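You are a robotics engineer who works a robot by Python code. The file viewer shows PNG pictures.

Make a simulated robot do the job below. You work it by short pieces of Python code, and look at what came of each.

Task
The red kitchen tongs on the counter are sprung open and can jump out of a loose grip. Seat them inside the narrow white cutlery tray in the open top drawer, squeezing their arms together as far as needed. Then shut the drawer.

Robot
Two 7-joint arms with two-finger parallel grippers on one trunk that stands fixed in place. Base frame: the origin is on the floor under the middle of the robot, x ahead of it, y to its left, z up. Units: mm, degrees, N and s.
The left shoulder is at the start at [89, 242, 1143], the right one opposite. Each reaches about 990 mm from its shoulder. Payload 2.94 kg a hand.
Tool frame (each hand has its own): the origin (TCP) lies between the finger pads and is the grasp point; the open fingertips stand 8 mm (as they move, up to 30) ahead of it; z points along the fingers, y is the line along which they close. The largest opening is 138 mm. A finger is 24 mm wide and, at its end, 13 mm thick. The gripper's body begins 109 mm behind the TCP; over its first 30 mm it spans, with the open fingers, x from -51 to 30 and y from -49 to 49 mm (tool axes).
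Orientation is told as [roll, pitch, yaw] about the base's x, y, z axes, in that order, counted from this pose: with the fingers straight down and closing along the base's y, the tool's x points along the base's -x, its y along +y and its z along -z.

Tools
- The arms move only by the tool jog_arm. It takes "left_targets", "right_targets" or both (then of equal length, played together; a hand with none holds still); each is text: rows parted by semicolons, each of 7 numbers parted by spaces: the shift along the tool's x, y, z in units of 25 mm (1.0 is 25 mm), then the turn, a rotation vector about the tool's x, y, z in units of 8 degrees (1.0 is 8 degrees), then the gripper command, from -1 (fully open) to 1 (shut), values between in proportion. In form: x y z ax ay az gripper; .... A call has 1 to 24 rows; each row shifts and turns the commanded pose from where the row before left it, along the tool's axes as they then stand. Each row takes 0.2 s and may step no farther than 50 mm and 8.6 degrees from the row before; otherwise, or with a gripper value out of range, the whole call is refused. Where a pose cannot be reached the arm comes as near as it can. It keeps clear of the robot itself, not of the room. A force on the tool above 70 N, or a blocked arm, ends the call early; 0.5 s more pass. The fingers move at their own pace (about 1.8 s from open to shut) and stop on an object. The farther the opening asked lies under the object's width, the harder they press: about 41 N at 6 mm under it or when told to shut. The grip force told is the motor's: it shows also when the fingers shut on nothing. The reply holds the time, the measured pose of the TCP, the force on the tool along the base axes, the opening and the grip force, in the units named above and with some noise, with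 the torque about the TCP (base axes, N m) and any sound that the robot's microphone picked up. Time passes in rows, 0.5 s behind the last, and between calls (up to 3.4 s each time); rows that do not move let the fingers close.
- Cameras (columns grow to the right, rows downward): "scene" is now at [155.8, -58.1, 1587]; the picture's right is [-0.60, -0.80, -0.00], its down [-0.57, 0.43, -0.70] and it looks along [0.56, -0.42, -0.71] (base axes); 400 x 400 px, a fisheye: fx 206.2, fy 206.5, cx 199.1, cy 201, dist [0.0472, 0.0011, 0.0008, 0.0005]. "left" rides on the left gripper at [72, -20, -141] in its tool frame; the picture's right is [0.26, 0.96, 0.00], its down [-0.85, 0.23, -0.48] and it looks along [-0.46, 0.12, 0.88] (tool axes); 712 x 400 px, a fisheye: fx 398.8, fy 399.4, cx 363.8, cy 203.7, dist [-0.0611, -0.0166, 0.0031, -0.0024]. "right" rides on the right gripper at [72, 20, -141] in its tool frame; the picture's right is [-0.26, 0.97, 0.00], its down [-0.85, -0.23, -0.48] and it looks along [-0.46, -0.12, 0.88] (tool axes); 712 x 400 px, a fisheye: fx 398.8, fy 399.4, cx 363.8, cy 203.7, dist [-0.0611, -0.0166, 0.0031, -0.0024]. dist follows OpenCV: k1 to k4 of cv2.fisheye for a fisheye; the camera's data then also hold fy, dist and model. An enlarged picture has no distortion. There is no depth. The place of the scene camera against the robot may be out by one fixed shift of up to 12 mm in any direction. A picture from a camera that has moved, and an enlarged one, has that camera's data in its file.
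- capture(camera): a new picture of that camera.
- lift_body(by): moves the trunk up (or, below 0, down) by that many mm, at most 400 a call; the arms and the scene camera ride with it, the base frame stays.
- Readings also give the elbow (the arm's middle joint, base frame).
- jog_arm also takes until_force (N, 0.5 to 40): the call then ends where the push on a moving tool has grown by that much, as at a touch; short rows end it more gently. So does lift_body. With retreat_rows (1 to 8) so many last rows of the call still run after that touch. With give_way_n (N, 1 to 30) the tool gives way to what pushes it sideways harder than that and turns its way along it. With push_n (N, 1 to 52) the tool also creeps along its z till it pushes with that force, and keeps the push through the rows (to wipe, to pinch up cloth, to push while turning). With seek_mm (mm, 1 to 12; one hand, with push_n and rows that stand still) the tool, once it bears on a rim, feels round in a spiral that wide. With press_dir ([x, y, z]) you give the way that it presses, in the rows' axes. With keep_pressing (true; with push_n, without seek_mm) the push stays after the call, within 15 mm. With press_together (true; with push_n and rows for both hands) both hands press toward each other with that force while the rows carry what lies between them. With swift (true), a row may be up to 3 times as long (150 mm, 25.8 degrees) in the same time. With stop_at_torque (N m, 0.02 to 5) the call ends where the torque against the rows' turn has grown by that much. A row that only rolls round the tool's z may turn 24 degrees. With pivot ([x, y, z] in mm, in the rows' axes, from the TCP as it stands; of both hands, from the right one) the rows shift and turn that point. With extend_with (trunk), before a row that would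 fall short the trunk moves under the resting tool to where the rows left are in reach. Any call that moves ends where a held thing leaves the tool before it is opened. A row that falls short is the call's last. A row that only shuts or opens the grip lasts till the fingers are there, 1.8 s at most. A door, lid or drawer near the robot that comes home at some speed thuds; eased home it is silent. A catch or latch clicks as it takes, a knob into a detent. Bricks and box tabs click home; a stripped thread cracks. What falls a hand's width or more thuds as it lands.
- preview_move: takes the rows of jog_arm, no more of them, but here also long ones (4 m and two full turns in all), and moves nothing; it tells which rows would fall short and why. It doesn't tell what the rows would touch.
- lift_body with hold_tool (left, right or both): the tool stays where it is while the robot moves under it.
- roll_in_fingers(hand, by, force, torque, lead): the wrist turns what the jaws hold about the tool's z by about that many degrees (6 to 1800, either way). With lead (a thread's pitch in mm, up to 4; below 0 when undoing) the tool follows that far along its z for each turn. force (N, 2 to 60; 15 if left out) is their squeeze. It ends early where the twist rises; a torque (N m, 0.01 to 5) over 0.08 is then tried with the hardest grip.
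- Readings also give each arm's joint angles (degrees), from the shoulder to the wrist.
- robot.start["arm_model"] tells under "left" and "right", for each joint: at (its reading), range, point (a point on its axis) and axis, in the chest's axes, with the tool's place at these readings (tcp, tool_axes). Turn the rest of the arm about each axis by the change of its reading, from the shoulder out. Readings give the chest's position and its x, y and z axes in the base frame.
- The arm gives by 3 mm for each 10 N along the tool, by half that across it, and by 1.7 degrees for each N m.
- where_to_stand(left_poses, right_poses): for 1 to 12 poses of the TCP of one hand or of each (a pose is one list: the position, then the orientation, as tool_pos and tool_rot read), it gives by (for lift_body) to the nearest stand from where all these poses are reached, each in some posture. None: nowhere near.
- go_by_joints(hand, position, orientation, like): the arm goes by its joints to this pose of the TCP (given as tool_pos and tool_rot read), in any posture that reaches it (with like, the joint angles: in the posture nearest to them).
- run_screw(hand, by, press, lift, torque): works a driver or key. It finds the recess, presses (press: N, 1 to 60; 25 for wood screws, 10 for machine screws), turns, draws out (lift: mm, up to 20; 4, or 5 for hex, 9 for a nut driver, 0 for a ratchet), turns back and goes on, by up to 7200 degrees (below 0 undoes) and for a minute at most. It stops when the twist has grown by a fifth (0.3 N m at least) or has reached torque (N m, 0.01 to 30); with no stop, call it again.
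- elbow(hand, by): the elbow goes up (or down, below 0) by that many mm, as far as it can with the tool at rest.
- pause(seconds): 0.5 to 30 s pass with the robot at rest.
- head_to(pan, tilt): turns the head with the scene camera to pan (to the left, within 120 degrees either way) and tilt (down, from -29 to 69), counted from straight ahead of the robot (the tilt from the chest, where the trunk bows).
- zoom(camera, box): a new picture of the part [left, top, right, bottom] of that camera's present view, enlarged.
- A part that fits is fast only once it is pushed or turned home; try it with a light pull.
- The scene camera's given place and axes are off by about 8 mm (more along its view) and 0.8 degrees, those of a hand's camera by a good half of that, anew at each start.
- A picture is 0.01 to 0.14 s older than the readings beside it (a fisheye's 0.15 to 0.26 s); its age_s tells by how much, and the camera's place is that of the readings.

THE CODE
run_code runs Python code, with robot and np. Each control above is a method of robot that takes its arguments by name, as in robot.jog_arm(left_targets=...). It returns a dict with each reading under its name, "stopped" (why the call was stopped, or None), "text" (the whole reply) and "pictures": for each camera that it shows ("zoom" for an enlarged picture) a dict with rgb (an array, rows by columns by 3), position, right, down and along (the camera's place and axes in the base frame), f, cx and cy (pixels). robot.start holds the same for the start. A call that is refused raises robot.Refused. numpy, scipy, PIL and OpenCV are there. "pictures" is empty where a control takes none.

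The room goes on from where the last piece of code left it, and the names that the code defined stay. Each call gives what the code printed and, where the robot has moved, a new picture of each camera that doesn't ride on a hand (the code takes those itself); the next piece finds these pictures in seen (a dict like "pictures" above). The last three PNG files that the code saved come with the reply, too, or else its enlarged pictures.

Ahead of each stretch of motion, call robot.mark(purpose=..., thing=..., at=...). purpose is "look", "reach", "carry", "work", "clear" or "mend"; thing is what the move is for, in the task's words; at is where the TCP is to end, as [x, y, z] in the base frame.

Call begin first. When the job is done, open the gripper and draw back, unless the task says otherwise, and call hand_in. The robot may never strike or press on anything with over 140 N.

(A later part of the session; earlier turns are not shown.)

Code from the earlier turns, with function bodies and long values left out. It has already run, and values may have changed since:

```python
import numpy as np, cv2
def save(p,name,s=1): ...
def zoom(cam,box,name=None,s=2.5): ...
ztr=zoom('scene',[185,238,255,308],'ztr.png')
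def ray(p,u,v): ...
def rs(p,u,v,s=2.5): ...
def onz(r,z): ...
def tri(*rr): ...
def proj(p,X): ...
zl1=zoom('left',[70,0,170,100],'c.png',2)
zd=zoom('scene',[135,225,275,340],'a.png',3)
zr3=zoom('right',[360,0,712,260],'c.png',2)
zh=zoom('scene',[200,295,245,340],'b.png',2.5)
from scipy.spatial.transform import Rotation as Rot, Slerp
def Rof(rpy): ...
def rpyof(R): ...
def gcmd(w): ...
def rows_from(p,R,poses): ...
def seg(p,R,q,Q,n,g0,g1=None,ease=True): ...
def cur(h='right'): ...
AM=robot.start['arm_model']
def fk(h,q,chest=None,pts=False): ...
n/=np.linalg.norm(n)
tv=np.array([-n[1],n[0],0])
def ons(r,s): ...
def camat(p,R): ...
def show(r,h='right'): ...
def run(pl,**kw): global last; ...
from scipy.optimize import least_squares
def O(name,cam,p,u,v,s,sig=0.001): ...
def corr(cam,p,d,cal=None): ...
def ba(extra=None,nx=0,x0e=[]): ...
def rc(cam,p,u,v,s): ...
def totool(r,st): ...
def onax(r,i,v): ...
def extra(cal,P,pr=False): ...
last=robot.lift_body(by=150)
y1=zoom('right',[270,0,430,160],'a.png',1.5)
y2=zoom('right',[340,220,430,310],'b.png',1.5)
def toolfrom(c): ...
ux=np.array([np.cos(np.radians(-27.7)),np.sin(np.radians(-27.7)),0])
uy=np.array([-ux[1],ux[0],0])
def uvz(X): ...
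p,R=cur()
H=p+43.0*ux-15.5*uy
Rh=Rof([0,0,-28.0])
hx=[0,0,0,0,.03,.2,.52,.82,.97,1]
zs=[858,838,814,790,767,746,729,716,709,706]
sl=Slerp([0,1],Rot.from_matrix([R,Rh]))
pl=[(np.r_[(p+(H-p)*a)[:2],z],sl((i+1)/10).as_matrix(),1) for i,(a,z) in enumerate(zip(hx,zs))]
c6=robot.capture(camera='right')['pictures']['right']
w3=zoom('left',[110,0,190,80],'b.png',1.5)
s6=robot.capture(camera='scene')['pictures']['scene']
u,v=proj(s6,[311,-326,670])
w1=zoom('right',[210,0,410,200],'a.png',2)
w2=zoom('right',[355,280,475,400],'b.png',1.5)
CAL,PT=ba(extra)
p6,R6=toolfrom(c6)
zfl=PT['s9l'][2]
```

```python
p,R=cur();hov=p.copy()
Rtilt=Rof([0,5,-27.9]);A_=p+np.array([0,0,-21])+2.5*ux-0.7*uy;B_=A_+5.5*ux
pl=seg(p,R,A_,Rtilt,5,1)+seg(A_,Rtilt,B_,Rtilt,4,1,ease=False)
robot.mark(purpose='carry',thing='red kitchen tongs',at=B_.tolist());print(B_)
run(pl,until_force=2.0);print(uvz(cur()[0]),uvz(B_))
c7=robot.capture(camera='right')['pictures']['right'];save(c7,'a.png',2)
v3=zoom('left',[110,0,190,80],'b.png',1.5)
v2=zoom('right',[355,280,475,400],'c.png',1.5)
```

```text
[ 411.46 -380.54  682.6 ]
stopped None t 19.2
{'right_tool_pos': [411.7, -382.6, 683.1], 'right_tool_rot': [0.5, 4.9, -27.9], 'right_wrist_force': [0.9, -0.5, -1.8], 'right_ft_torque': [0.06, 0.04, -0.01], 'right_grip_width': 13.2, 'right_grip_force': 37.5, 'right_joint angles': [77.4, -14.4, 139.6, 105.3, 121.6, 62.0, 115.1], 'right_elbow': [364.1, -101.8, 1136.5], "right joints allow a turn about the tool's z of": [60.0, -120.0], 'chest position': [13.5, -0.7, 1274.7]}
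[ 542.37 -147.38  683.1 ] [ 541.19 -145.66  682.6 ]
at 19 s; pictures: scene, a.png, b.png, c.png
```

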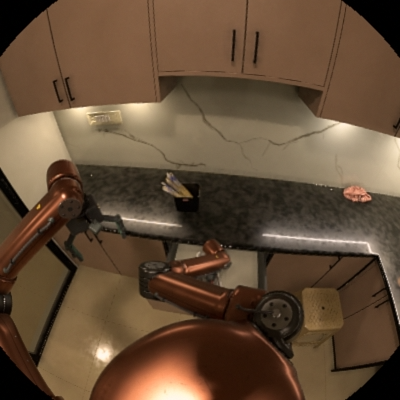

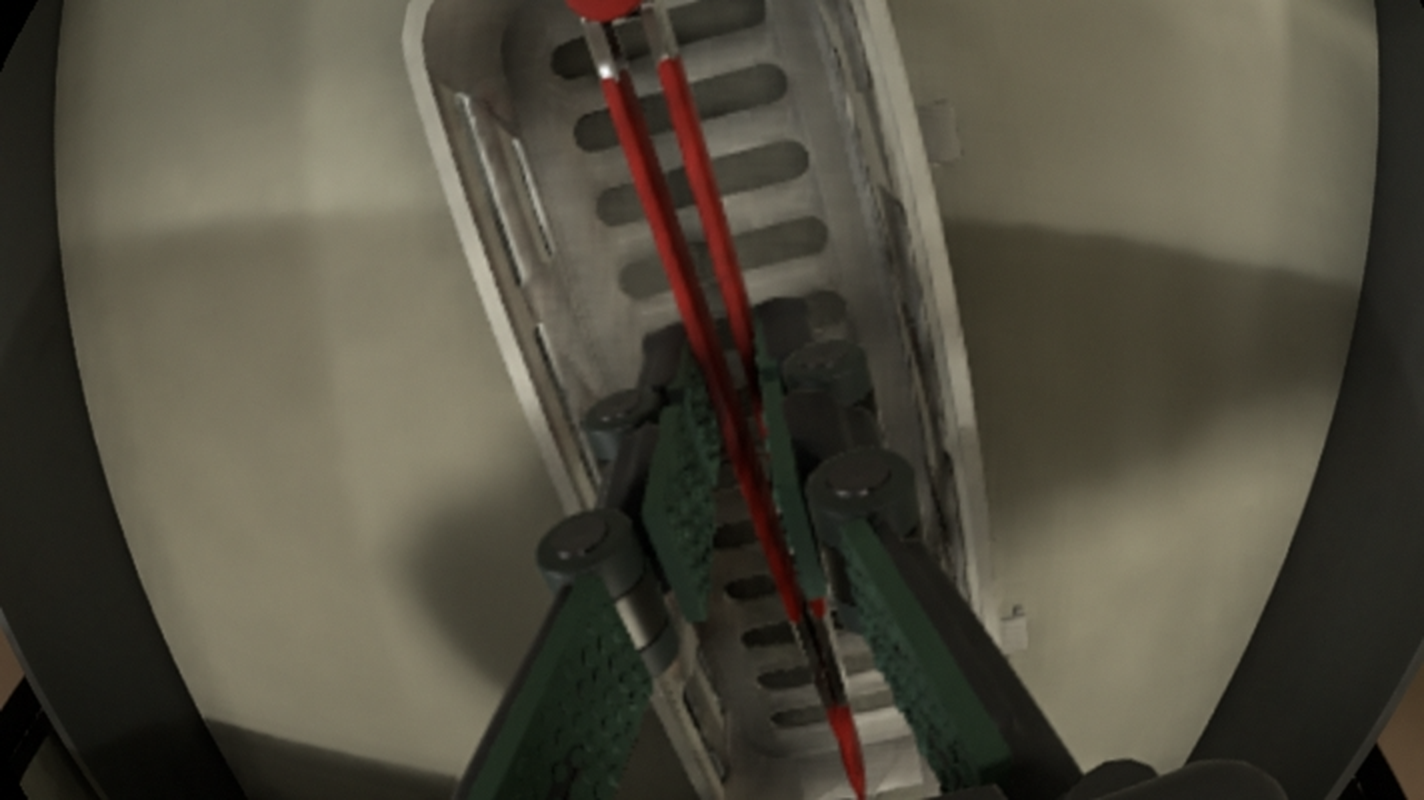

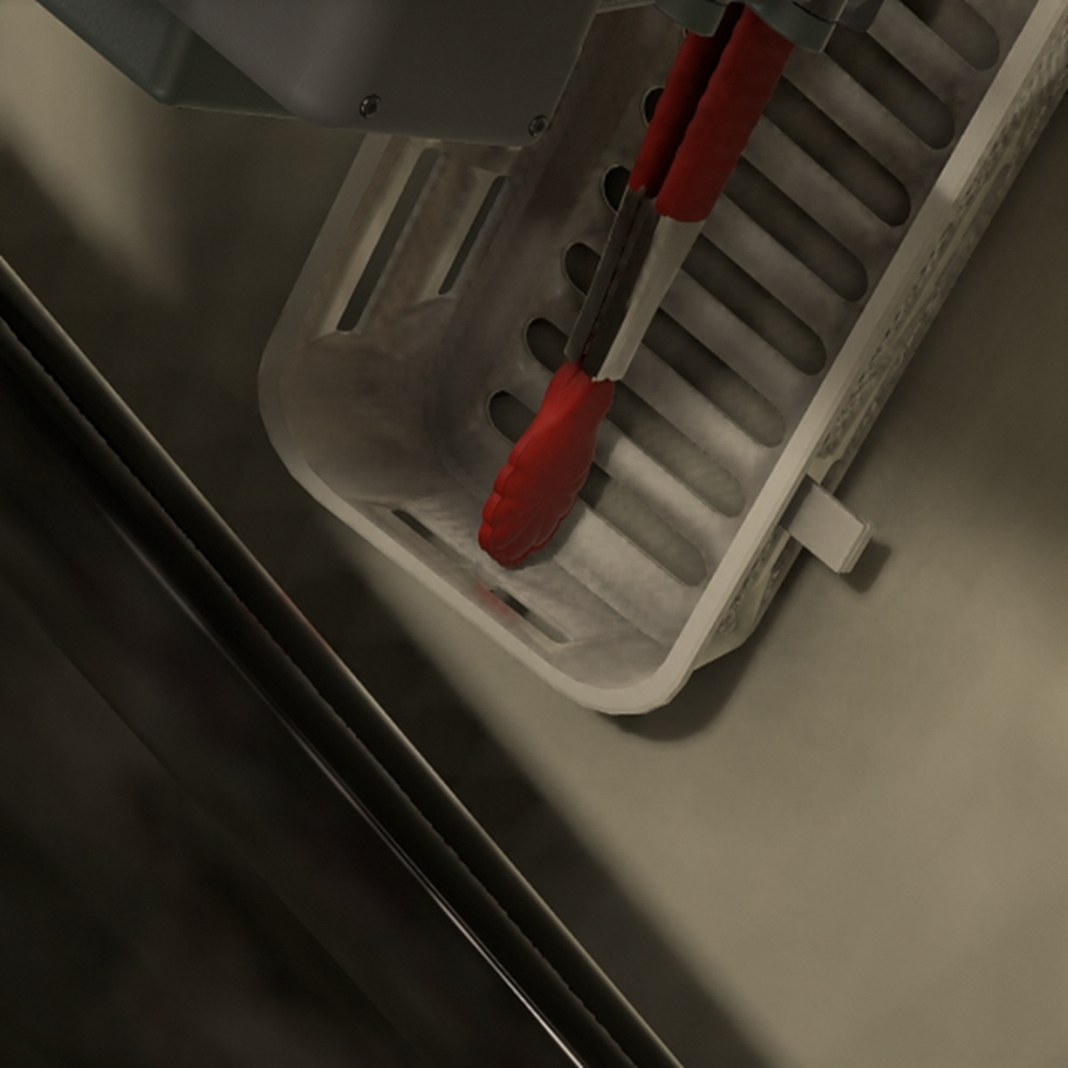

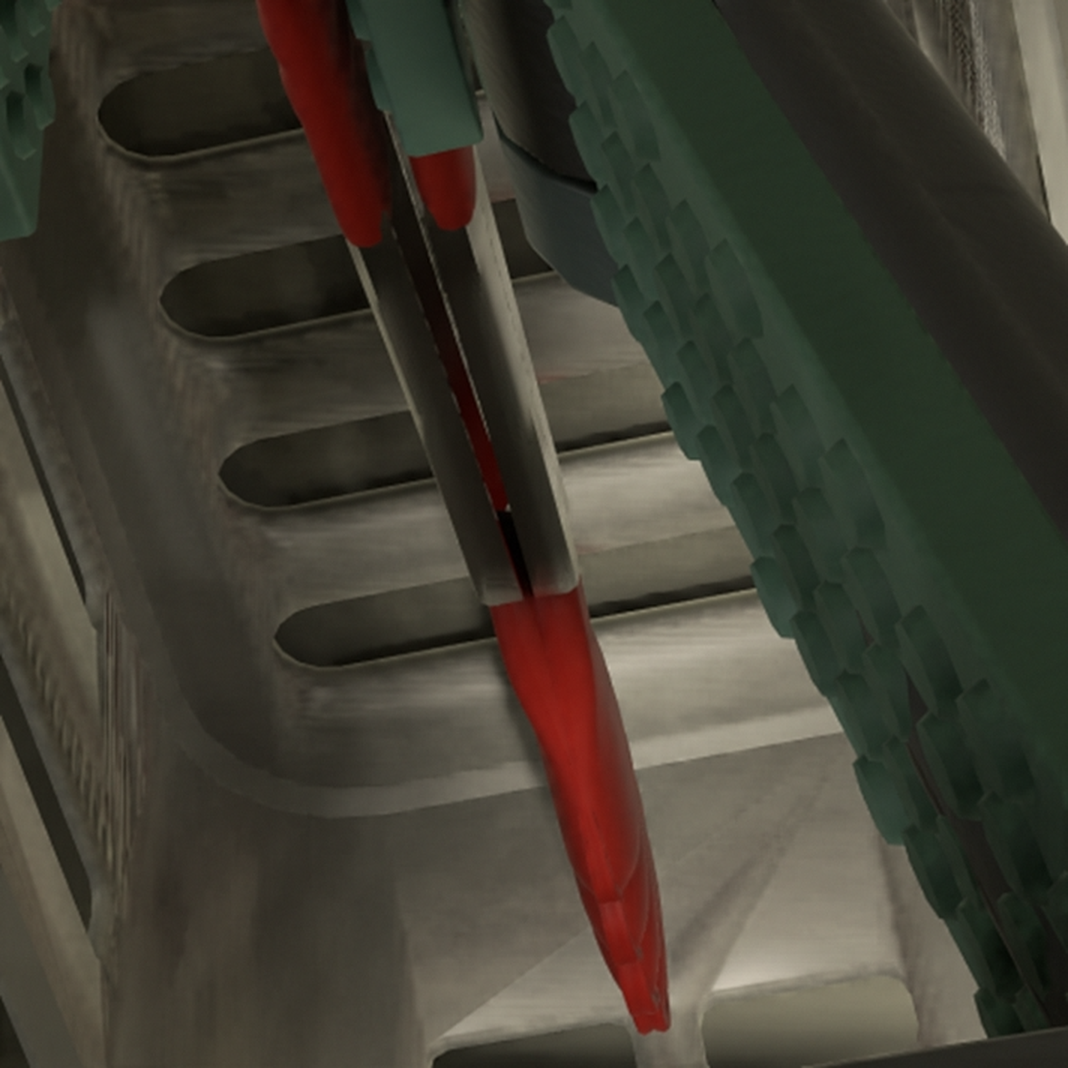

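```python
p,R=cur();tipT=np.array([-175,0,19.5]);tipW=p+R@tipT;print(uvz(tipW))
Rl=Rof([0,0,-27.9]);tipE=tipW.copy();tipE[2]=639.0;tipE+=0.7*uy
sl=Slerp([0,1],Rot.from_matrix([R,Rl]));N=10
pl=[]
for i in range(1,N+1):
    Q=sl(i/N).as_matrix();pl.append((tipW+(tipE-tipW)*i/N-Q@tipT,Q,1))
robot.mark(purpose='carry',thing='red kitchen tongs',at=pl[-1][0].tolist());print(uvz(pl[-1][0]))
run(pl,until_force=2.5);print(uvz(cur()[0]))
c8=robot.capture(camera='right')['pictures']['right'];save(c8,'a.png',2)
v3=zoom('left',[110,0,190,80],'b.png',1.5)
v4=zoom('scene',[190,268,240,318],'c.png',2.5)
```

```text
[ 715.06 -147.81  648.72]
[ 540.06 -146.5   658.5 ]
stopped stopped in row 10 (right hand): the force on the tool changed by as much as was asked; the commanded pose now lies on the row's line, as far along as the tool got t 21.9
{'right_tool_pos': [412.0, -380.6, 660.9], 'right_tool_rot': [-0.3, 0.0, -28.0], 'right_wrist_force': [-1.0, -0.3, -1.1], 'right_ft_torque': [-0.01, -0.02, -0.03], 'right_grip_width': 13.2, 'right_grip_force': 37.5, 'right_joint angles': [74.9, -17.3, 140.6, 104.9, 130.7, 58.0, 112.3], 'right_elbow': [351.7, -88.2, 1119.9], "right joints allow a turn about the tool's z of": [60.0, -290.0], 'chest position': [13.4, -0.6, 1274.7]}
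[ 541.7  -145.47  660.9 ]
at 22 s; pictures: scene, a.png, b.png, c.png
```

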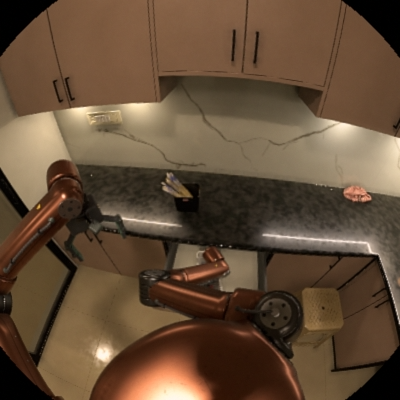

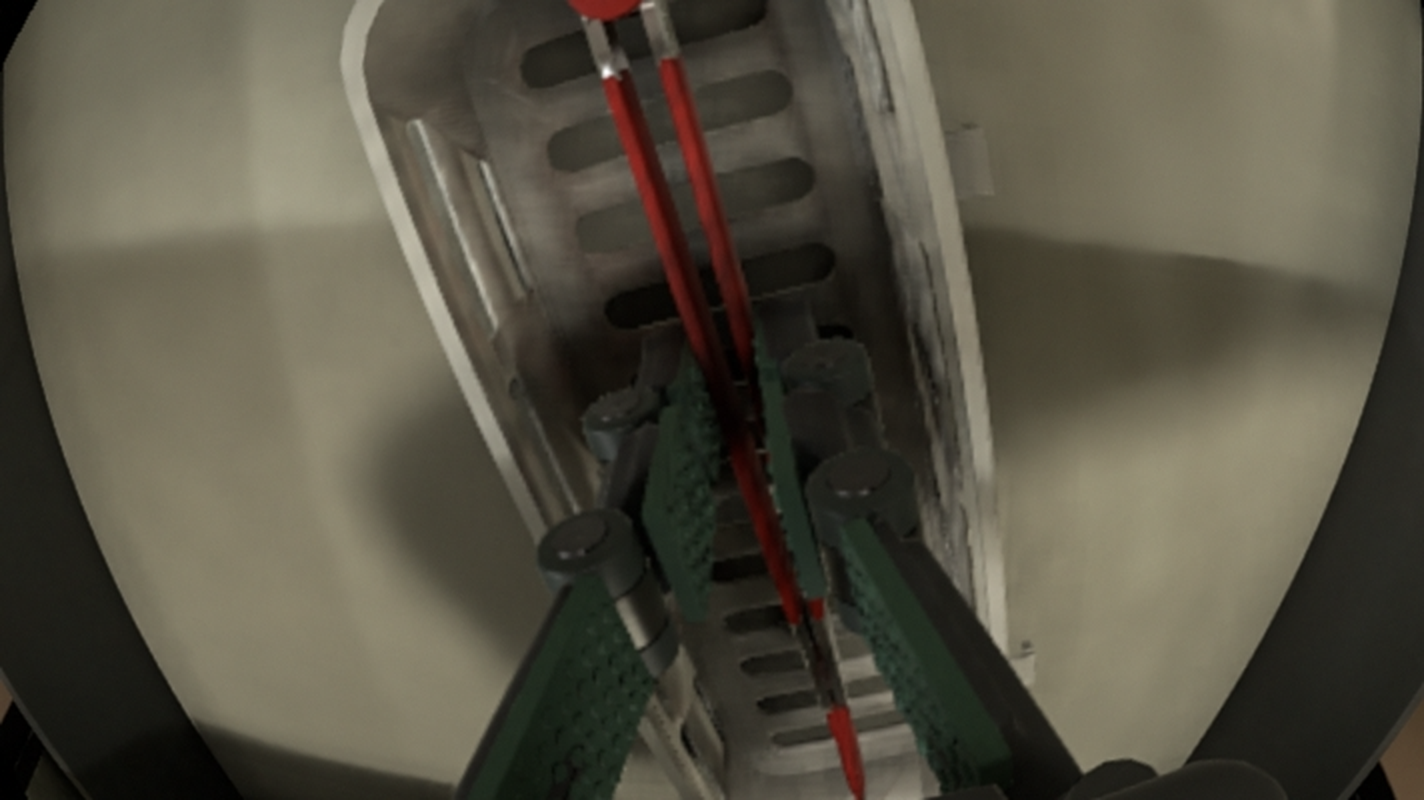

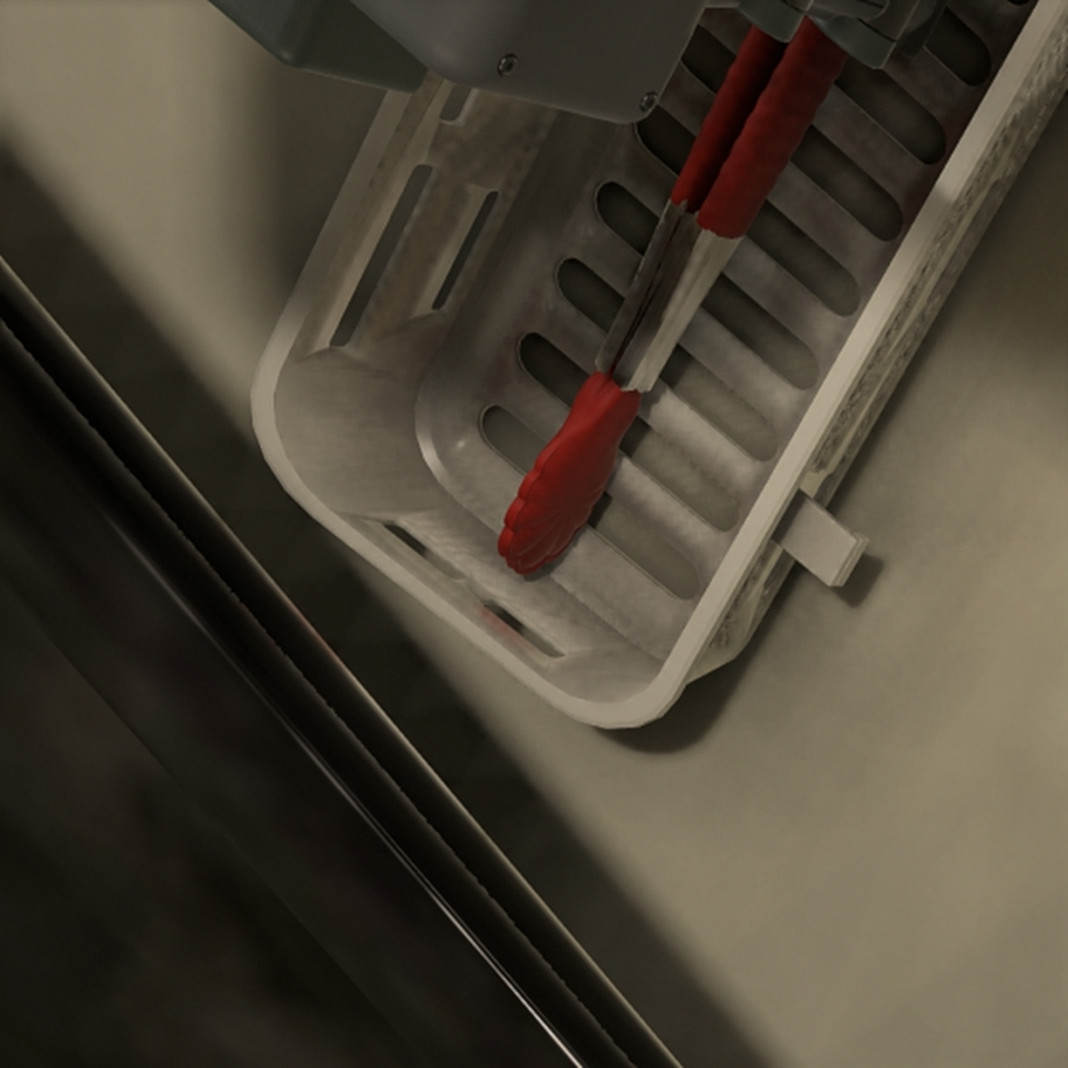

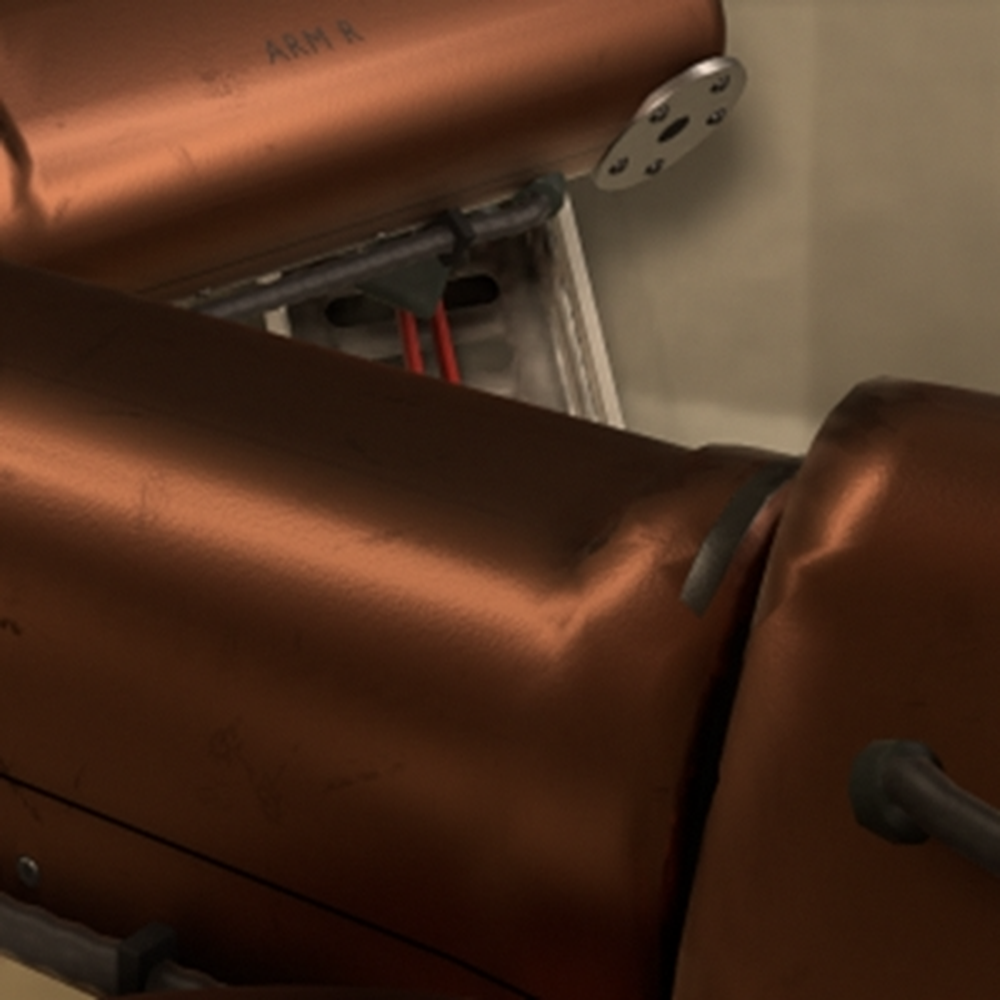

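```python
p8,R8=toolfrom(c8)
def tl(pic,uv,s,p=None,R=None):
    r=rc('right',pic,*uv,s);return (R.T@(r[0]-p),R.T@r[1])
ra,rb=tl(c8,(604,315),2,p8,R8),tl(c8,(835,256),2,p8,R8)
ws_=[np.linalg.norm(onax(ra,2,z)-onax(rb,2,z)) for z in (20,60)];zfl_t=np.interp(57.2,ws_,(20,60));print('floor in tool z',zfl_t,onax(ra,2,zfl_t),onax(rb,2,zfl_t))
if zfl_t<39:
    p,R=cur()
    robot.mark(purpose='clear',thing='red kitchen tongs',at=p.tolist())
    run([(p,R,gcmd(w)) for w in (14,18,22,26,30,34,38,43,43)])
    c9=robot.capture(camera='right')['pictures']['right'];save(c9,'a.png',2)
    v3=zoom('left',[110,0,190,80],'b.png',1.5)
```

```text
floor in tool z 35.914370665113594 [ 14.51 -29.89  35.91] [14.45 27.31 35.91]
stopped None t 24.8
{'right_tool_pos': [413.0, -380.0, 661.0], 'right_tool_rot': [-0.3, 0.2, -27.8], 'right_wrist_force': [0.3, 0.3, 0.5], 'right_mean force': [-0.07, 0.01, -0.2], 'right_ft_torque': [0.02, -0.01, 0.01], 'right_grip_width': 42.2, 'right_grip_force': 0.1, 'right_joint angles': [74.9, -17.2, 140.5, 104.9, 130.4, 58.1, 112.5], 'right_elbow': [350.7, -88.3, 1119.6], "right joints allow a turn about the tool's z of": [60.0, -290.0], 'chest position': [13.4, -0.6, 1274.7]}
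at 25 s; pictures: scene, a.png, b.png
```

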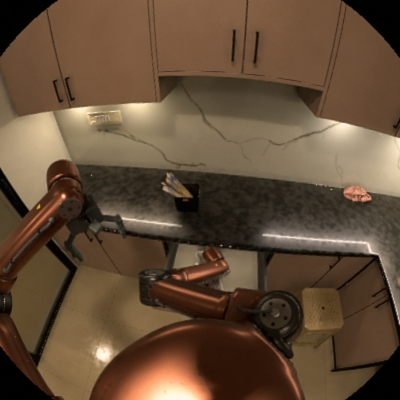

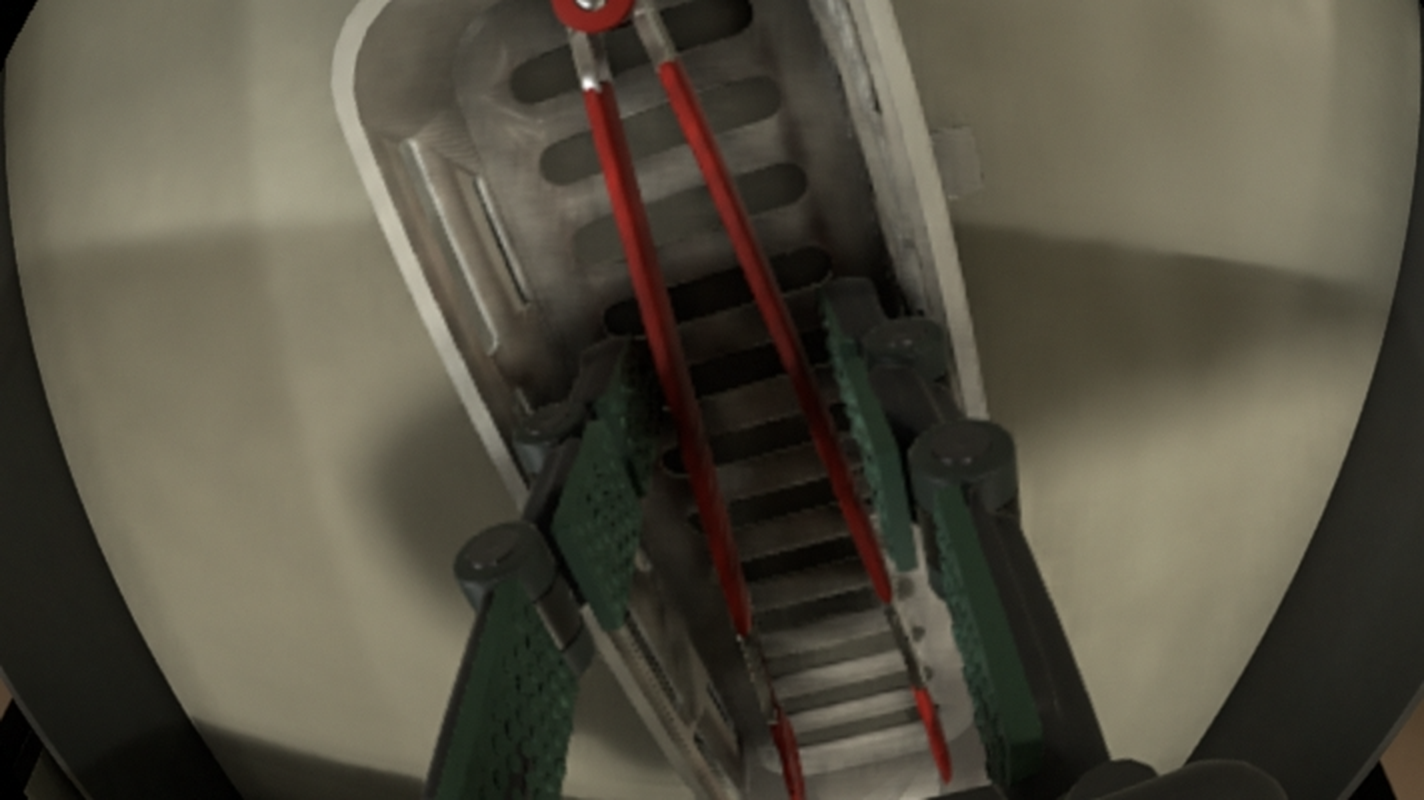

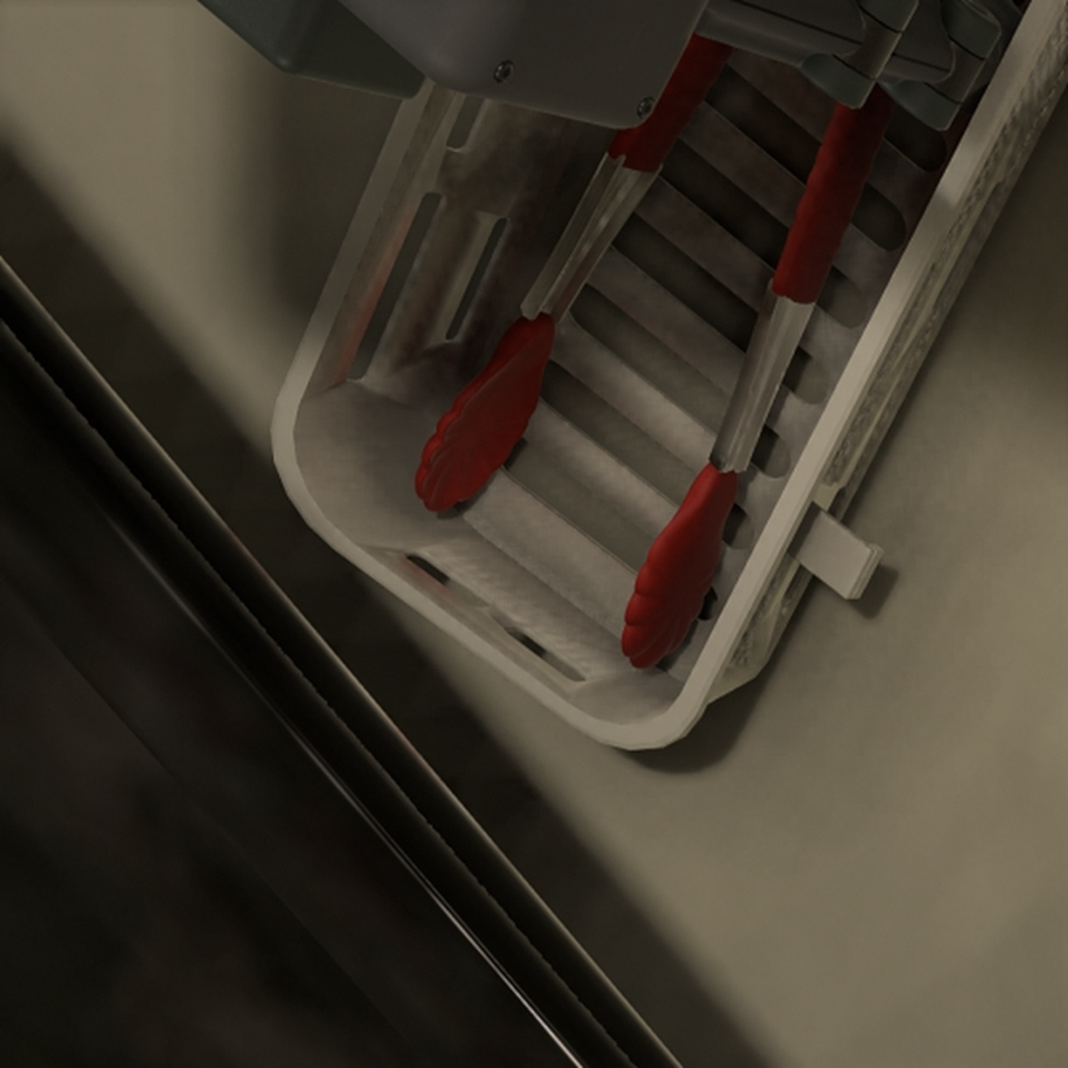

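```python
hl=tri(rc('scene',zd,603,870,3),rc('right',zr3,766,1145,2))[0];hr=tri(rc('scene',zd,862,911,3),rc('right',zr3,660,1064,2))[0]
def stz(X):return np.array([X@n,X@tv,X[2]])
def W(s,t,z):return s*n+t*tv+np.array([0,0,z])
print(stz(hl),stz(hr),stz(PT['fo']),stz(PT['fi']),stz(onz(rc('right',zr3,444,914,2),774)),stz(cur()[0]))
print('post roots',[stz(ons(rc('scene',zh,*uv,2.5),363)) for uv in [(204,403),(773,492)]])
for ps in ([[*W(300,0,825),0,0,-45]],[[*W(300,0,825),0,-10,-45]],[[*W(300,0,825),0,-20,-45]],[[*W(295,0,715),0,-10,-45]],[[*W(295,0,715),0,-20,-45]],[[*W(295,0,715),0,-25,-45]],[[*W(680,0,715),0,-25,-45]]):
    ps=[[float(x) for x in q] for q in ps];print(np.round(ps),robot.where_to_stand(right_poses=ps)['text'])
p,R=cur()
way=[(p+[0,0,60],R,0),(W(520,50,800),Rof([0,0,-35]),0),(W(420,110,820),Rof([0,0,-45]),0),(W(325,120,815),Rof([0,0,-45]),0),(W(300,80,770),Rof([0,0,-45]),0),(W(300,30,715),Rof([0,-5,-45]),0),(W(450,30,715),Rof([0,-20,-45]),0),(W(680,30,715),Rof([0,-25,-45]),0)]
print(robot.preview_move(right_targets=rows_from(p,R,way))['text'])
a_=zoom('left',[150,60,290,200],'a.png',1.5)
```

```text
[335.8   63.84 703.4 ] [336.23 -67.54 701.3 ] [363.92 310.61 772.21] [380.71 310.5  773.33] [ 364.32 -314.39  774.  ] [560.83  20.95 661.  ]
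post roots [array([363.  ,  63.58, 698.46]), array([363.  , -69.26, 698.89])]
[[ 213. -211.  825.    0.    0.  -45.]] by: 0.0
[[ 213. -211.  825.    0.  -10.  -45.]] by: 0.0
[[ 213. -211.  825.    0.  -20.  -45.]] by: 100.0
[[ 209. -208.  715.    0.  -10.  -45.]] by: 0.0
[[ 209. -208.  715.    0.  -20.  -45.]] by: 0.0
[[ 209. -208.  715.    0.  -25.  -45.]] by: 0.0
[[ 483. -479.  715.    0.  -25.  -45.]] by: 0.0
right hand would fall short: row 3, 4, 5, 6, 7, 8 (row 3: joint 2, 3 at its end (1 is at the shoulder); short by 119.0 mm and 10.0 degrees; another posture of the arm reaches the last pose; with extend_with the robot looks for a place from which the rows are in reach)
at 25 s; pictures: scene, a.png
```

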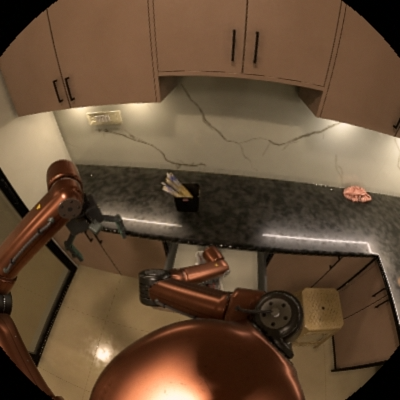

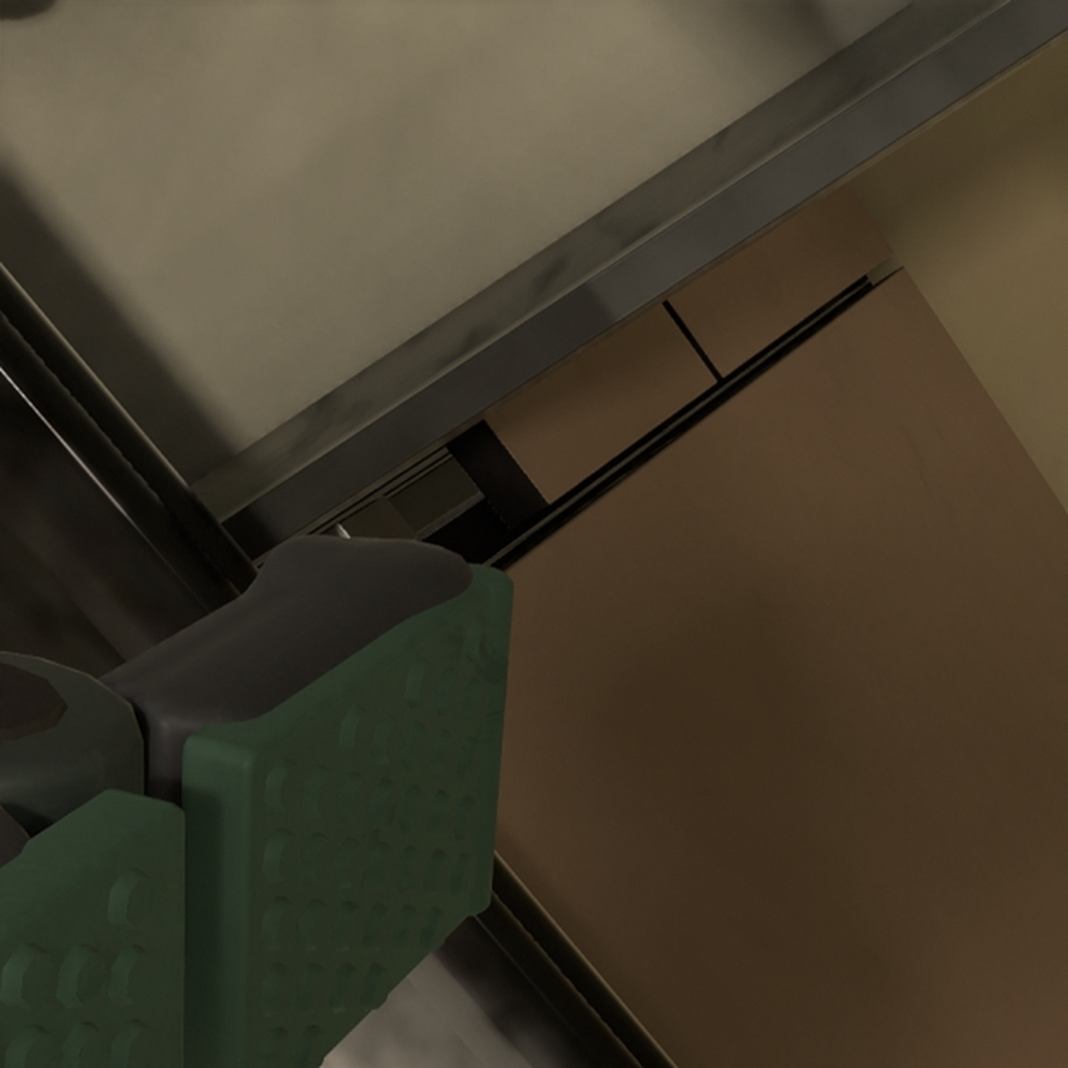

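```python
lim=np.array(AM['right']['range'])
def swiv(P):
    S,E,Wr=P[1],P[3],P[5];a=(Wr-S)/np.linalg.norm(Wr-S)
    e=E-S-a*((E-S)@a);r=n-a*(n@a);r/=np.linalg.norm(r)
    return np.degrees(np.arctan2(np.cross(r,e)@a,r@e))
def ik(p,R,psi,q0,ch):
    def f(q):
        pp,RR,P=fk('right',q,ch,True)
        return np.r_[pp-p,Rot.from_matrix(RR.T@R).as_rotvec(degrees=True)*5,((swiv(P)-psi+180)%360-180)*3]
    s=least_squares(f,q0,max_nfev=40);return s.x,s.cost
qn=np.array(last['right_joint angles']);print('now',swiv(fk('right',qn,pts=True)[2]))
def chest(dz):
    th=np.radians(max(0,2.1-dz*5.1/150));return {'chest position':[368*np.sin(th),0,1275+dz],'chest axes':[[np.cos(th),0,-np.sin(th)],[0,1,0],[np.sin(th),0,np.cos(th)]]}
for dz in (0,165):
  for nm,P_,Q in [('up',p+[0,0,165],R),('cross',W(320,0,825),Rof([0,-5,-45])),('handle',W(300,0,715),Rof([0,-15,-45])),('end',W(680,0,715),Rof([0,-25,-45]))]:
    q=qn.copy();print(dz,nm)
    for psi in (-50,-25,0,25,50,75):
        q,c=ik(P_,Q,psi,q,chest(dz));m=np.minimum(q-lim[:,0],lim[:,1]-q)
        print('   ',psi,q.round(),round(c,1),'margin',m.min().round(),'j',m.argmin()+1,'elbow',fk('right',q,chest(dz),True)[2][3].round())
```

```text
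now -115.34705433605245
0 up
    -50 [113.  36. 191. 115. 183.   0.  12.] 20.6 margin -44.0 j 3 elbow [ 399. -319. 1429.]
    -25 [ 108.   56.  192.  107.  311.   10. -136.] 0.0 margin -147.0 j 5 elbow [ 349. -441. 1420.]
    0 [  92.   74.  226.  105.  274.   36. -112.] 0.0 margin -110.0 j 5 elbow [ 281. -535. 1363.]
    25 [  49.   81.  284.  105.  260.   61. -114.] 0.0 margin -137.0 j 3 elbow [ 200. -590. 1258.]
    50 [  18.   68.  331.  105.  246.   84. -122.] 0.0 margin -184.0 j 3 elbow [ 137. -583. 1135.]
    75 [   8.   48.  355.  106.  230.  103. -134.] 0.0 margin -208.0 j 3 elbow [ 102. -525. 1028.]
0 cross
    -50 [104.  22. 217. 141. 213.  46.  23.] 0.0 margin -70.0 j 3 elbow [ 427. -234. 1356.]
    -25 [ 93.  42. 228. 140. 223.  56.  -5.] 0.0 margin -81.0 j 3 elbow [ 406. -375. 1319.]
    0 [ 73.  58. 250. 140. 227.  69. -27.] 0.0 margin -103.0 j 3 elbow [ 337. -488. 1249.]
    25 [ 41.  65. 284. 141. 227.  85. -48.] 0.0 margin -137.0 j 3 elbow [ 232. -550. 1154.]
    50 [ 12.  56. 318. 141. 221. 101. -69.] 0.0 margin -171.0 j 3 elbow [ 114. -544. 1056.]
    75 [ -7.  39. 339. 142. 210. 113. -93.] 0.0 margin -192.0 j 3 elbow [   9. -475.  976.]
0 handle
    -50 [ 86.   8. 217. 125. 217.  62.  24.] 0.0 margin -70.0 j 3 elbow [ 417. -184. 1206.]
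    -25 [ 74.  27. 230. 126. 215.  73.   2.] 0.0 margin -83.0 j 3 elbow [ 404. -317. 1170.]
    0 [ 57.  42. 248. 128. 210.  83. -19.] 0.0 margin -101.0 j 3 elbow [ 336. -428. 1119.]
    25 [ 34.  50. 273. 129. 203.  91. -42.] 0.0 margin -126.0 j 3 elbow [ 226. -496. 1061.]
    50 [  9.  48. 300. 131. 194.  96. -66.] 0.0 margin -153.0 j 3 elbow [  95. -506. 1007.]
    75 [-12.  37. 322. 132. 184.  97. -90.] 0.0 margin -175.0 j 3 elbow [ -32. -456.  968.]
0 end
    -50 [ 92.  28. 191.  95. 202.  24.  14.] 0.0 margin -44.0 j 3 elbow [ 425. -309. 1286.]
    -25 [ 89.  46. 208.  92. 221.  28. -26.] 0.0 margin -61.0 j 3 elbow [ 390. -414. 1297.]
    0 [ 77.  62. 232.  92. 226.  37. -53.] 0.0 margin -85.0 j 3 elbow [ 326. -503. 1272.]
    25 [ 52.  71. 269.  93. 224.  50. -74.] 0.0 margin -122.0 j 3 elbow [ 243. -561. 1212.]
    50 [ 23.  66. 311.  93. 218.  62. -94.] 0.0 margin -164.0 j 3 elbow [ 159. -572. 1127.]
    75 [   7.   52.  341.   94.  208.   72. -113.] 0.0 margin -194.0 j 3 elbow [  95. -535. 1039.]
165 up
    -50 [ 87.  26. 196.  95. 166.   5.  32.] 0.0 margin -49.0 j 3 elbow [ 411. -305. 1430.]
    -25 [  82.   43.  197.   91.  349.   -0. -168.] 43.9 margin -185.0 j 5 elbow [ 376. -411. 1431.]
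    0 [  70.   56.  228.   82.  279.   23. -117.] 0.0 margin -115.0 j 5 elbow [ 321. -488. 1399.]
    25 [  48.   63.  266.   82.  259.   43. -117.] 0.0 margin -119.0 j 3 elbow [ 245. -540. 1340.]
    50 [  24.   59.  305.   83.  243.   62. -125.] 0.0 margin -158.0 j 3 elbow [ 167. -547. 1262.]
    75 [   9.   47.  335.   84.  228.   77. -137.] 0.0 margin -188.0 j 3 elbow [ 106. -509. 1183.]
165 cross
    -50 [ 83.  12. 210. 116. 206.  41.  25.] 0.0 margin -63.0 j 3 elbow [ 406. -215. 1373.]
    -25 [ 73.  30. 224. 115. 214.  48.  -4.] 0.0 margin -77.0 j 3 elbow [ 388. -342. 1352.]
    0 [ 58.  46. 244. 115. 216.  57. -28.] 0.0 margin -97.0 j 3 elbow [ 322. -449. 1311.]
    25 [ 36.  54. 271. 116. 214.  68. -51.] 0.0 margin -124.0 j 3 elbow [ 218. -513. 1255.]
    50 [ 10.  51. 301. 117. 209.  78. -72.] 0.0 margin -154.0 j 3 elbow [  98. -521. 1193.]
    75 [ -9.  39. 325. 118. 201.  86. -94.] 0.0 margin -178.0 j 3 elbow [ -14. -472. 1140.]
165 handle
    -50 [ 66.   2. 209.  94. 215.  49.  17.] 0.0 margin -62.0 j 3 elbow [ 355. -186. 1257.]
    -25 [ 58.  18. 225.  95. 211.  58.  -4.] 0.0 margin -78.0 j 3 elbow [ 343. -295. 1236.]
    0 [ 45.  31. 245.  97. 204.  65. -24.] 0.0 margin -98.0 j 3 elbow [ 285. -389. 1205.]
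    25 [ 27.  39. 268.  99. 196.  71. -45.] 0.0 margin -121.0 j 3 elbow [ 192. -448. 1169.]
    50 [  7.  39. 293. 101. 188.  74. -66.] 0.0 margin -146.0 j 3 elbow [  81. -460. 1135.]
    75 [-10.  31. 316. 102. 179.  73. -87.] 0.0 margin -169.0 j 3 elbow [ -26. -422. 1110.]
165 end
    -50 [ 66.  21. 194.  57. 224.  13.  -8.] 0.0 margin -60.0 j 5 elbow [ 368. -314. 1283.]
    -25 [ 62.  33. 215.  56. 233.  19. -39.] 0.0 margin -69.0 j 5 elbow [ 349. -384. 1291.]
    0 [ 54.  43. 240.  57. 229.  27. -60.] 0.0 margin -93.0 j 3 elbow [ 308. -444. 1280.]
    25 [ 40.  49. 269.  59. 222.  35. -78.] 0.0 margin -122.0 j 3 elbow [ 251. -484. 1250.]
    50 [ 25.  47. 300.  60. 212.  43. -96.] 0.0 margin -153.0 j 3 elbow [ 188. -493. 1206.]
    75 [  13.   40.  328.   61.  202.   48. -113.] 0.0 margin -181.0 j 3 elbow [ 133. -470. 1158.]
at 25 s; pictures: none, as the robot has not moved
```

```python
def scan(P_,Q,dz,psis=(-80,-95,-110,-125,-140),q=None):
    q=qn.copy() if q is None else q
    for psi in psis:
        q,c=ik(P_,Q,psi,q,chest(dz));m=np.minimum(q-lim[:,0],lim[:,1]-q)
        print('   ',psi,q.round(),round(c,1),'margin',m.min().round(),'j',m.argmin()+1,'elbow',fk('right',q,chest(dz),True)[2][3].round())
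for dz in (0,165):
  for t in (0,-150,-250):
    for nm,P_,Q in [('cross',W(335,t,820),Rof([0,0,-45])),('front',W(320,t,725),Rof([0,-10,-45]))]:
        print(dz,t,nm);scan(P_,Q,dz)
```

```text
0 0 cross
    -80 [113.  -2. 201. 145. 177.  42.  72.] 0.0 margin -54.0 j 3 elbow [ 391.  -82. 1356.]
    -95 [114. -15. 196. 147. 166.  49.  91.] 0.0 margin -49.0 j 3 elbow [ 351.  -10. 1326.]
    -110 [114. -29. 189. 148. 158.  58. 107.] 0.0 margin -42.0 j 3 elbow [ 298.   46. 1285.]
    -125 [111. -43. 181. 149. 154.  67. 121.] 0.0 margin -34.0 j 3 elbow [ 236.   82. 1236.]
    -140 [101. -56. 165. 150. 152.  77. 133.] 0.0 margin -33.0 j 2 elbow [ 170.   98. 1182.]
0 0 front
    -80 [ 98. -12. 204. 129. 201.  47.  60.] 0.0 margin -57.0 j 3 elbow [ 375.  -50. 1244.]
    -95 [101. -25. 199. 130. 194.  47.  79.] 0.0 margin -52.0 j 3 elbow [ 323.   14. 1232.]
    -110 [102. -39. 193. 132. 187.  48.  98.] 0.0 margin -46.0 j 3 elbow [ 259.   63. 1212.]
    -125 [101. -52. 185. 133. 180.  52. 116.] 0.0 margin -38.0 j 3 elbow [ 186.   93. 1185.]
    -140 [ 89. -65. 167. 135. 174.  56. 133.] 0.0 margin -42.0 j 2 elbow [ 110.  102. 1153.]
0 -150 cross
    -80 [ 83. -10. 176. 154. 164.  81.  77.] 0.0 margin -29.0 j 3 elbow [ 378. -101. 1162.]
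    -95 [ 77. -23. 167. 155. 164.  89.  90.] 0.0 margin -20.0 j 3 elbow [ 324.  -46. 1116.]
    -110 [ 66. -35. 154. 155. 166.  96. 103.] 0.0 margin -12.0 j 2 elbow [ 255.  -10. 1073.]
    -125 [ 47. -43. 133. 155. 168. 102. 116.] 0.0 margin -20.0 j 2 elbow [ 178.    6. 1034.]
    -140 [ 22. -46. 104. 155. 171. 108. 129.] 0.0 margin -23.0 j 2 elbow [  98.    2. 1001.]
0 -150 front
    -80 [ 73. -15. 185. 137. 190.  75.  71.] 0.0 margin -38.0 j 3 elbow [ 341.  -87. 1103.]
    -95 [ 70. -28. 177. 138. 190.  76.  86.] 0.0 margin -30.0 j 3 elbow [ 284.  -27. 1085.]
    -110 [ 62. -41. 164. 138. 191.  76. 101.] 0.0 margin -27.0 j 5 elbow [ 213.   17. 1068.]
    -125 [ 44. -51. 141. 139. 191.  77. 116.] 0.0 margin -28.0 j 2 elbow [ 131.   41. 1053.]
    -140 [  9. -56.  99. 140. 189.  77. 131.] 0.0 margin -33.0 j 2 elbow [  44.   44. 1038.]
0 -250 cross
    -80 [ 56.  -8. 156. 152. 160. 104.  77.] 0.0 margin -9.0 j 3 elbow [ 311. -166. 1023.]
    -95 [ 45. -18. 145. 152. 165. 111.  91.] 0.0 margin -8.0 j 4 elbow [ 243. -123.  983.]
    -110 [ 31. -26. 130. 151. 172. 116. 105.] 0.0 margin -8.0 j 5 elbow [163. -97. 954.]
    -125 [ 13. -29. 111. 150. 180. 119. 121.] 0.0 margin -16.0 j 5 elbow [ 77. -90. 936.]
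    -140 [ -6. -28.  91. 148. 189. 120. 137.] 0.0 margin -25.0 j 5 elbow [ -10. -101.  932.]
0 -250 front
    -80 [ 53. -12. 170. 136. 184.  91.  75.] 0.0 margin -23.0 j 3 elbow [ 286. -142. 1008.]
    -95 [ 46. -24. 159. 136. 189.  92.  89.] 0.0 margin -25.0 j 5 elbow [225. -85. 990.]
    -110 [ 33. -34. 143. 135. 193.  91. 103.] 0.0 margin -29.0 j 5 elbow [150. -45. 979.]
    -125 [ 14. -41. 120. 135. 197.  89. 118.] 0.0 margin -33.0 j 5 elbow [ 67. -23. 976.]
    -140 [-10. -42.  91. 135. 200.  87. 132.] 0.0 margin -36.0 j 5 elbow [-21. -22. 979.]
165 0 cross
    -80 [ 88. -10. 192. 119. 176.  38.  74.] 0.0 margin -45.0 j 3 elbow [ 370.  -84. 1368.]
    -95 [ 88. -23. 183. 120. 168.  44.  94.] 0.0 margin -36.0 j 3 elbow [ 326.  -24. 1347.]
    -110 [ 84. -35. 172. 122. 162.  51. 111.] 0.0 margin -25.0 j 3 elbow [ 270.   21. 1320.]
    -125 [ 75. -46. 156. 123. 159.  58. 126.] 0.0 margin -23.0 j 2 elbow [ 206.   49. 1287.]
    -140 [ 53. -55. 126. 124. 158.  65. 140.] 0.0 margin -32.0 j 2 elbow [ 137.   57. 1250.]
165 0 front
    -80 [ 74. -17. 190.  98. 203.  36.  54.] 0.0 margin -43.0 j 3 elbow [ 328.  -75. 1281.]
    -95 [ 73. -28. 180.  99. 196.  35.  74.] 0.0 margin -33.0 j 3 elbow [ 284.  -23. 1273.]
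    -110 [ 68. -39. 167. 101. 189.  36.  94.] 0.0 margin -25.0 j 5 elbow [ 229.   16. 1259.]
    -125 [ 57. -48. 147. 103. 182.  38. 115.] 0.0 margin -25.0 j 2 elbow [ 166.   40. 1241.]
    -140 [ 32. -55. 114. 105. 174.  42. 134.] 0.0 margin -32.0 j 2 elbow [  97.   46. 1219.]
165 -150 cross
    -80 [ 69. -11. 175. 126. 169.  63.  79.] 0.0 margin -28.0 j 3 elbow [ 338. -120. 1261.]
    -95 [ 64. -23. 165. 127. 169.  68.  93.] 0.0 margin -18.0 j 3 elbow [ 287.  -65. 1234.]
    -110 [ 54. -34. 150. 127. 169.  73. 107.] 0.0 margin -11.0 j 2 elbow [ 222.  -25. 1207.]
    -125 [ 38. -42. 128. 127. 171.  78. 120.] 0.0 margin -19.0 j 2 elbow [ 148.   -4. 1182.]
    -140 [ 14. -45.  99. 127. 173.  82. 134.] 0.0 margin -22.0 j 2 elbow [  69.   -4. 1159.]
165 -150 front
    -80 [ 57. -15. 177. 106. 190.  56.  67.] 0.0 margin -30.0 j 3 elbow [ 290. -116. 1202.]
    -95 [ 53. -26. 165. 107. 190.  56.  82.] 0.0 margin -26.0 j 5 elbow [ 242.  -64. 1191.]
    -110 [ 44. -36. 149. 107. 190.  56.  97.] 0.0 margin -26.0 j 5 elbow [ 181.  -26. 1179.]
    -125 [ 28. -43. 126. 108. 189.  56. 113.] 0.0 margin -25.0 j 5 elbow [ 111.   -4. 1168.]
    -140 [  5. -46.  96. 108. 188.  56. 128.] 0.0 margin -24.0 j 5 elbow [  36.   -2. 1157.]
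165 -250 cross
    -80 [ 53.  -9. 163. 125. 166.  77.  80.] 0.0 margin -16.0 j 3 elbow [ 291. -165. 1184.]
    -95 [ 45. -19. 151. 125. 169.  82.  93.] 0.0 margin -5.0 j 5 elbow [ 236. -115. 1157.]
    -110 [ 33. -28. 135. 125. 173.  86. 106.] 0.0 margin -9.0 j 5 elbow [ 167.  -80. 1135.]
    -125 [ 17. -33. 115. 124. 178.  88. 120.] 0.0 margin -14.0 j 5 elbow [  89.  -64. 1120.]
    -140 [ -2. -34.  91. 123. 183.  89. 133.] 0.0 margin -19.0 j 5 elbow [   9.  -66. 1112.]
165 -250 front
    -80 [ 44. -11. 168. 106. 186.  67.  71.] 0.0 margin -22.0 j 5 elbow [ 245. -159. 1147.]
    -95 [ 38. -21. 155. 106. 189.  67.  85.] 0.0 margin -25.0 j 5 elbow [ 196. -109. 1135.]
    -110 [ 28. -30. 138. 105. 192.  66.  98.] 0.0 margin -28.0 j 5 elbow [ 134.  -73. 1126.]
    -125 [ 12. -36. 116. 105. 194.  65. 112.] 0.0 margin -30.0 j 5 elbow [  63.  -53. 1122.]
    -140 [ -6. -36.  91. 105. 196.  63. 126.] 0.0 margin -32.0 j 5 elbow [ -11.  -52. 1121.]
at 25 s; pictures: none, as the robot has not moved
```

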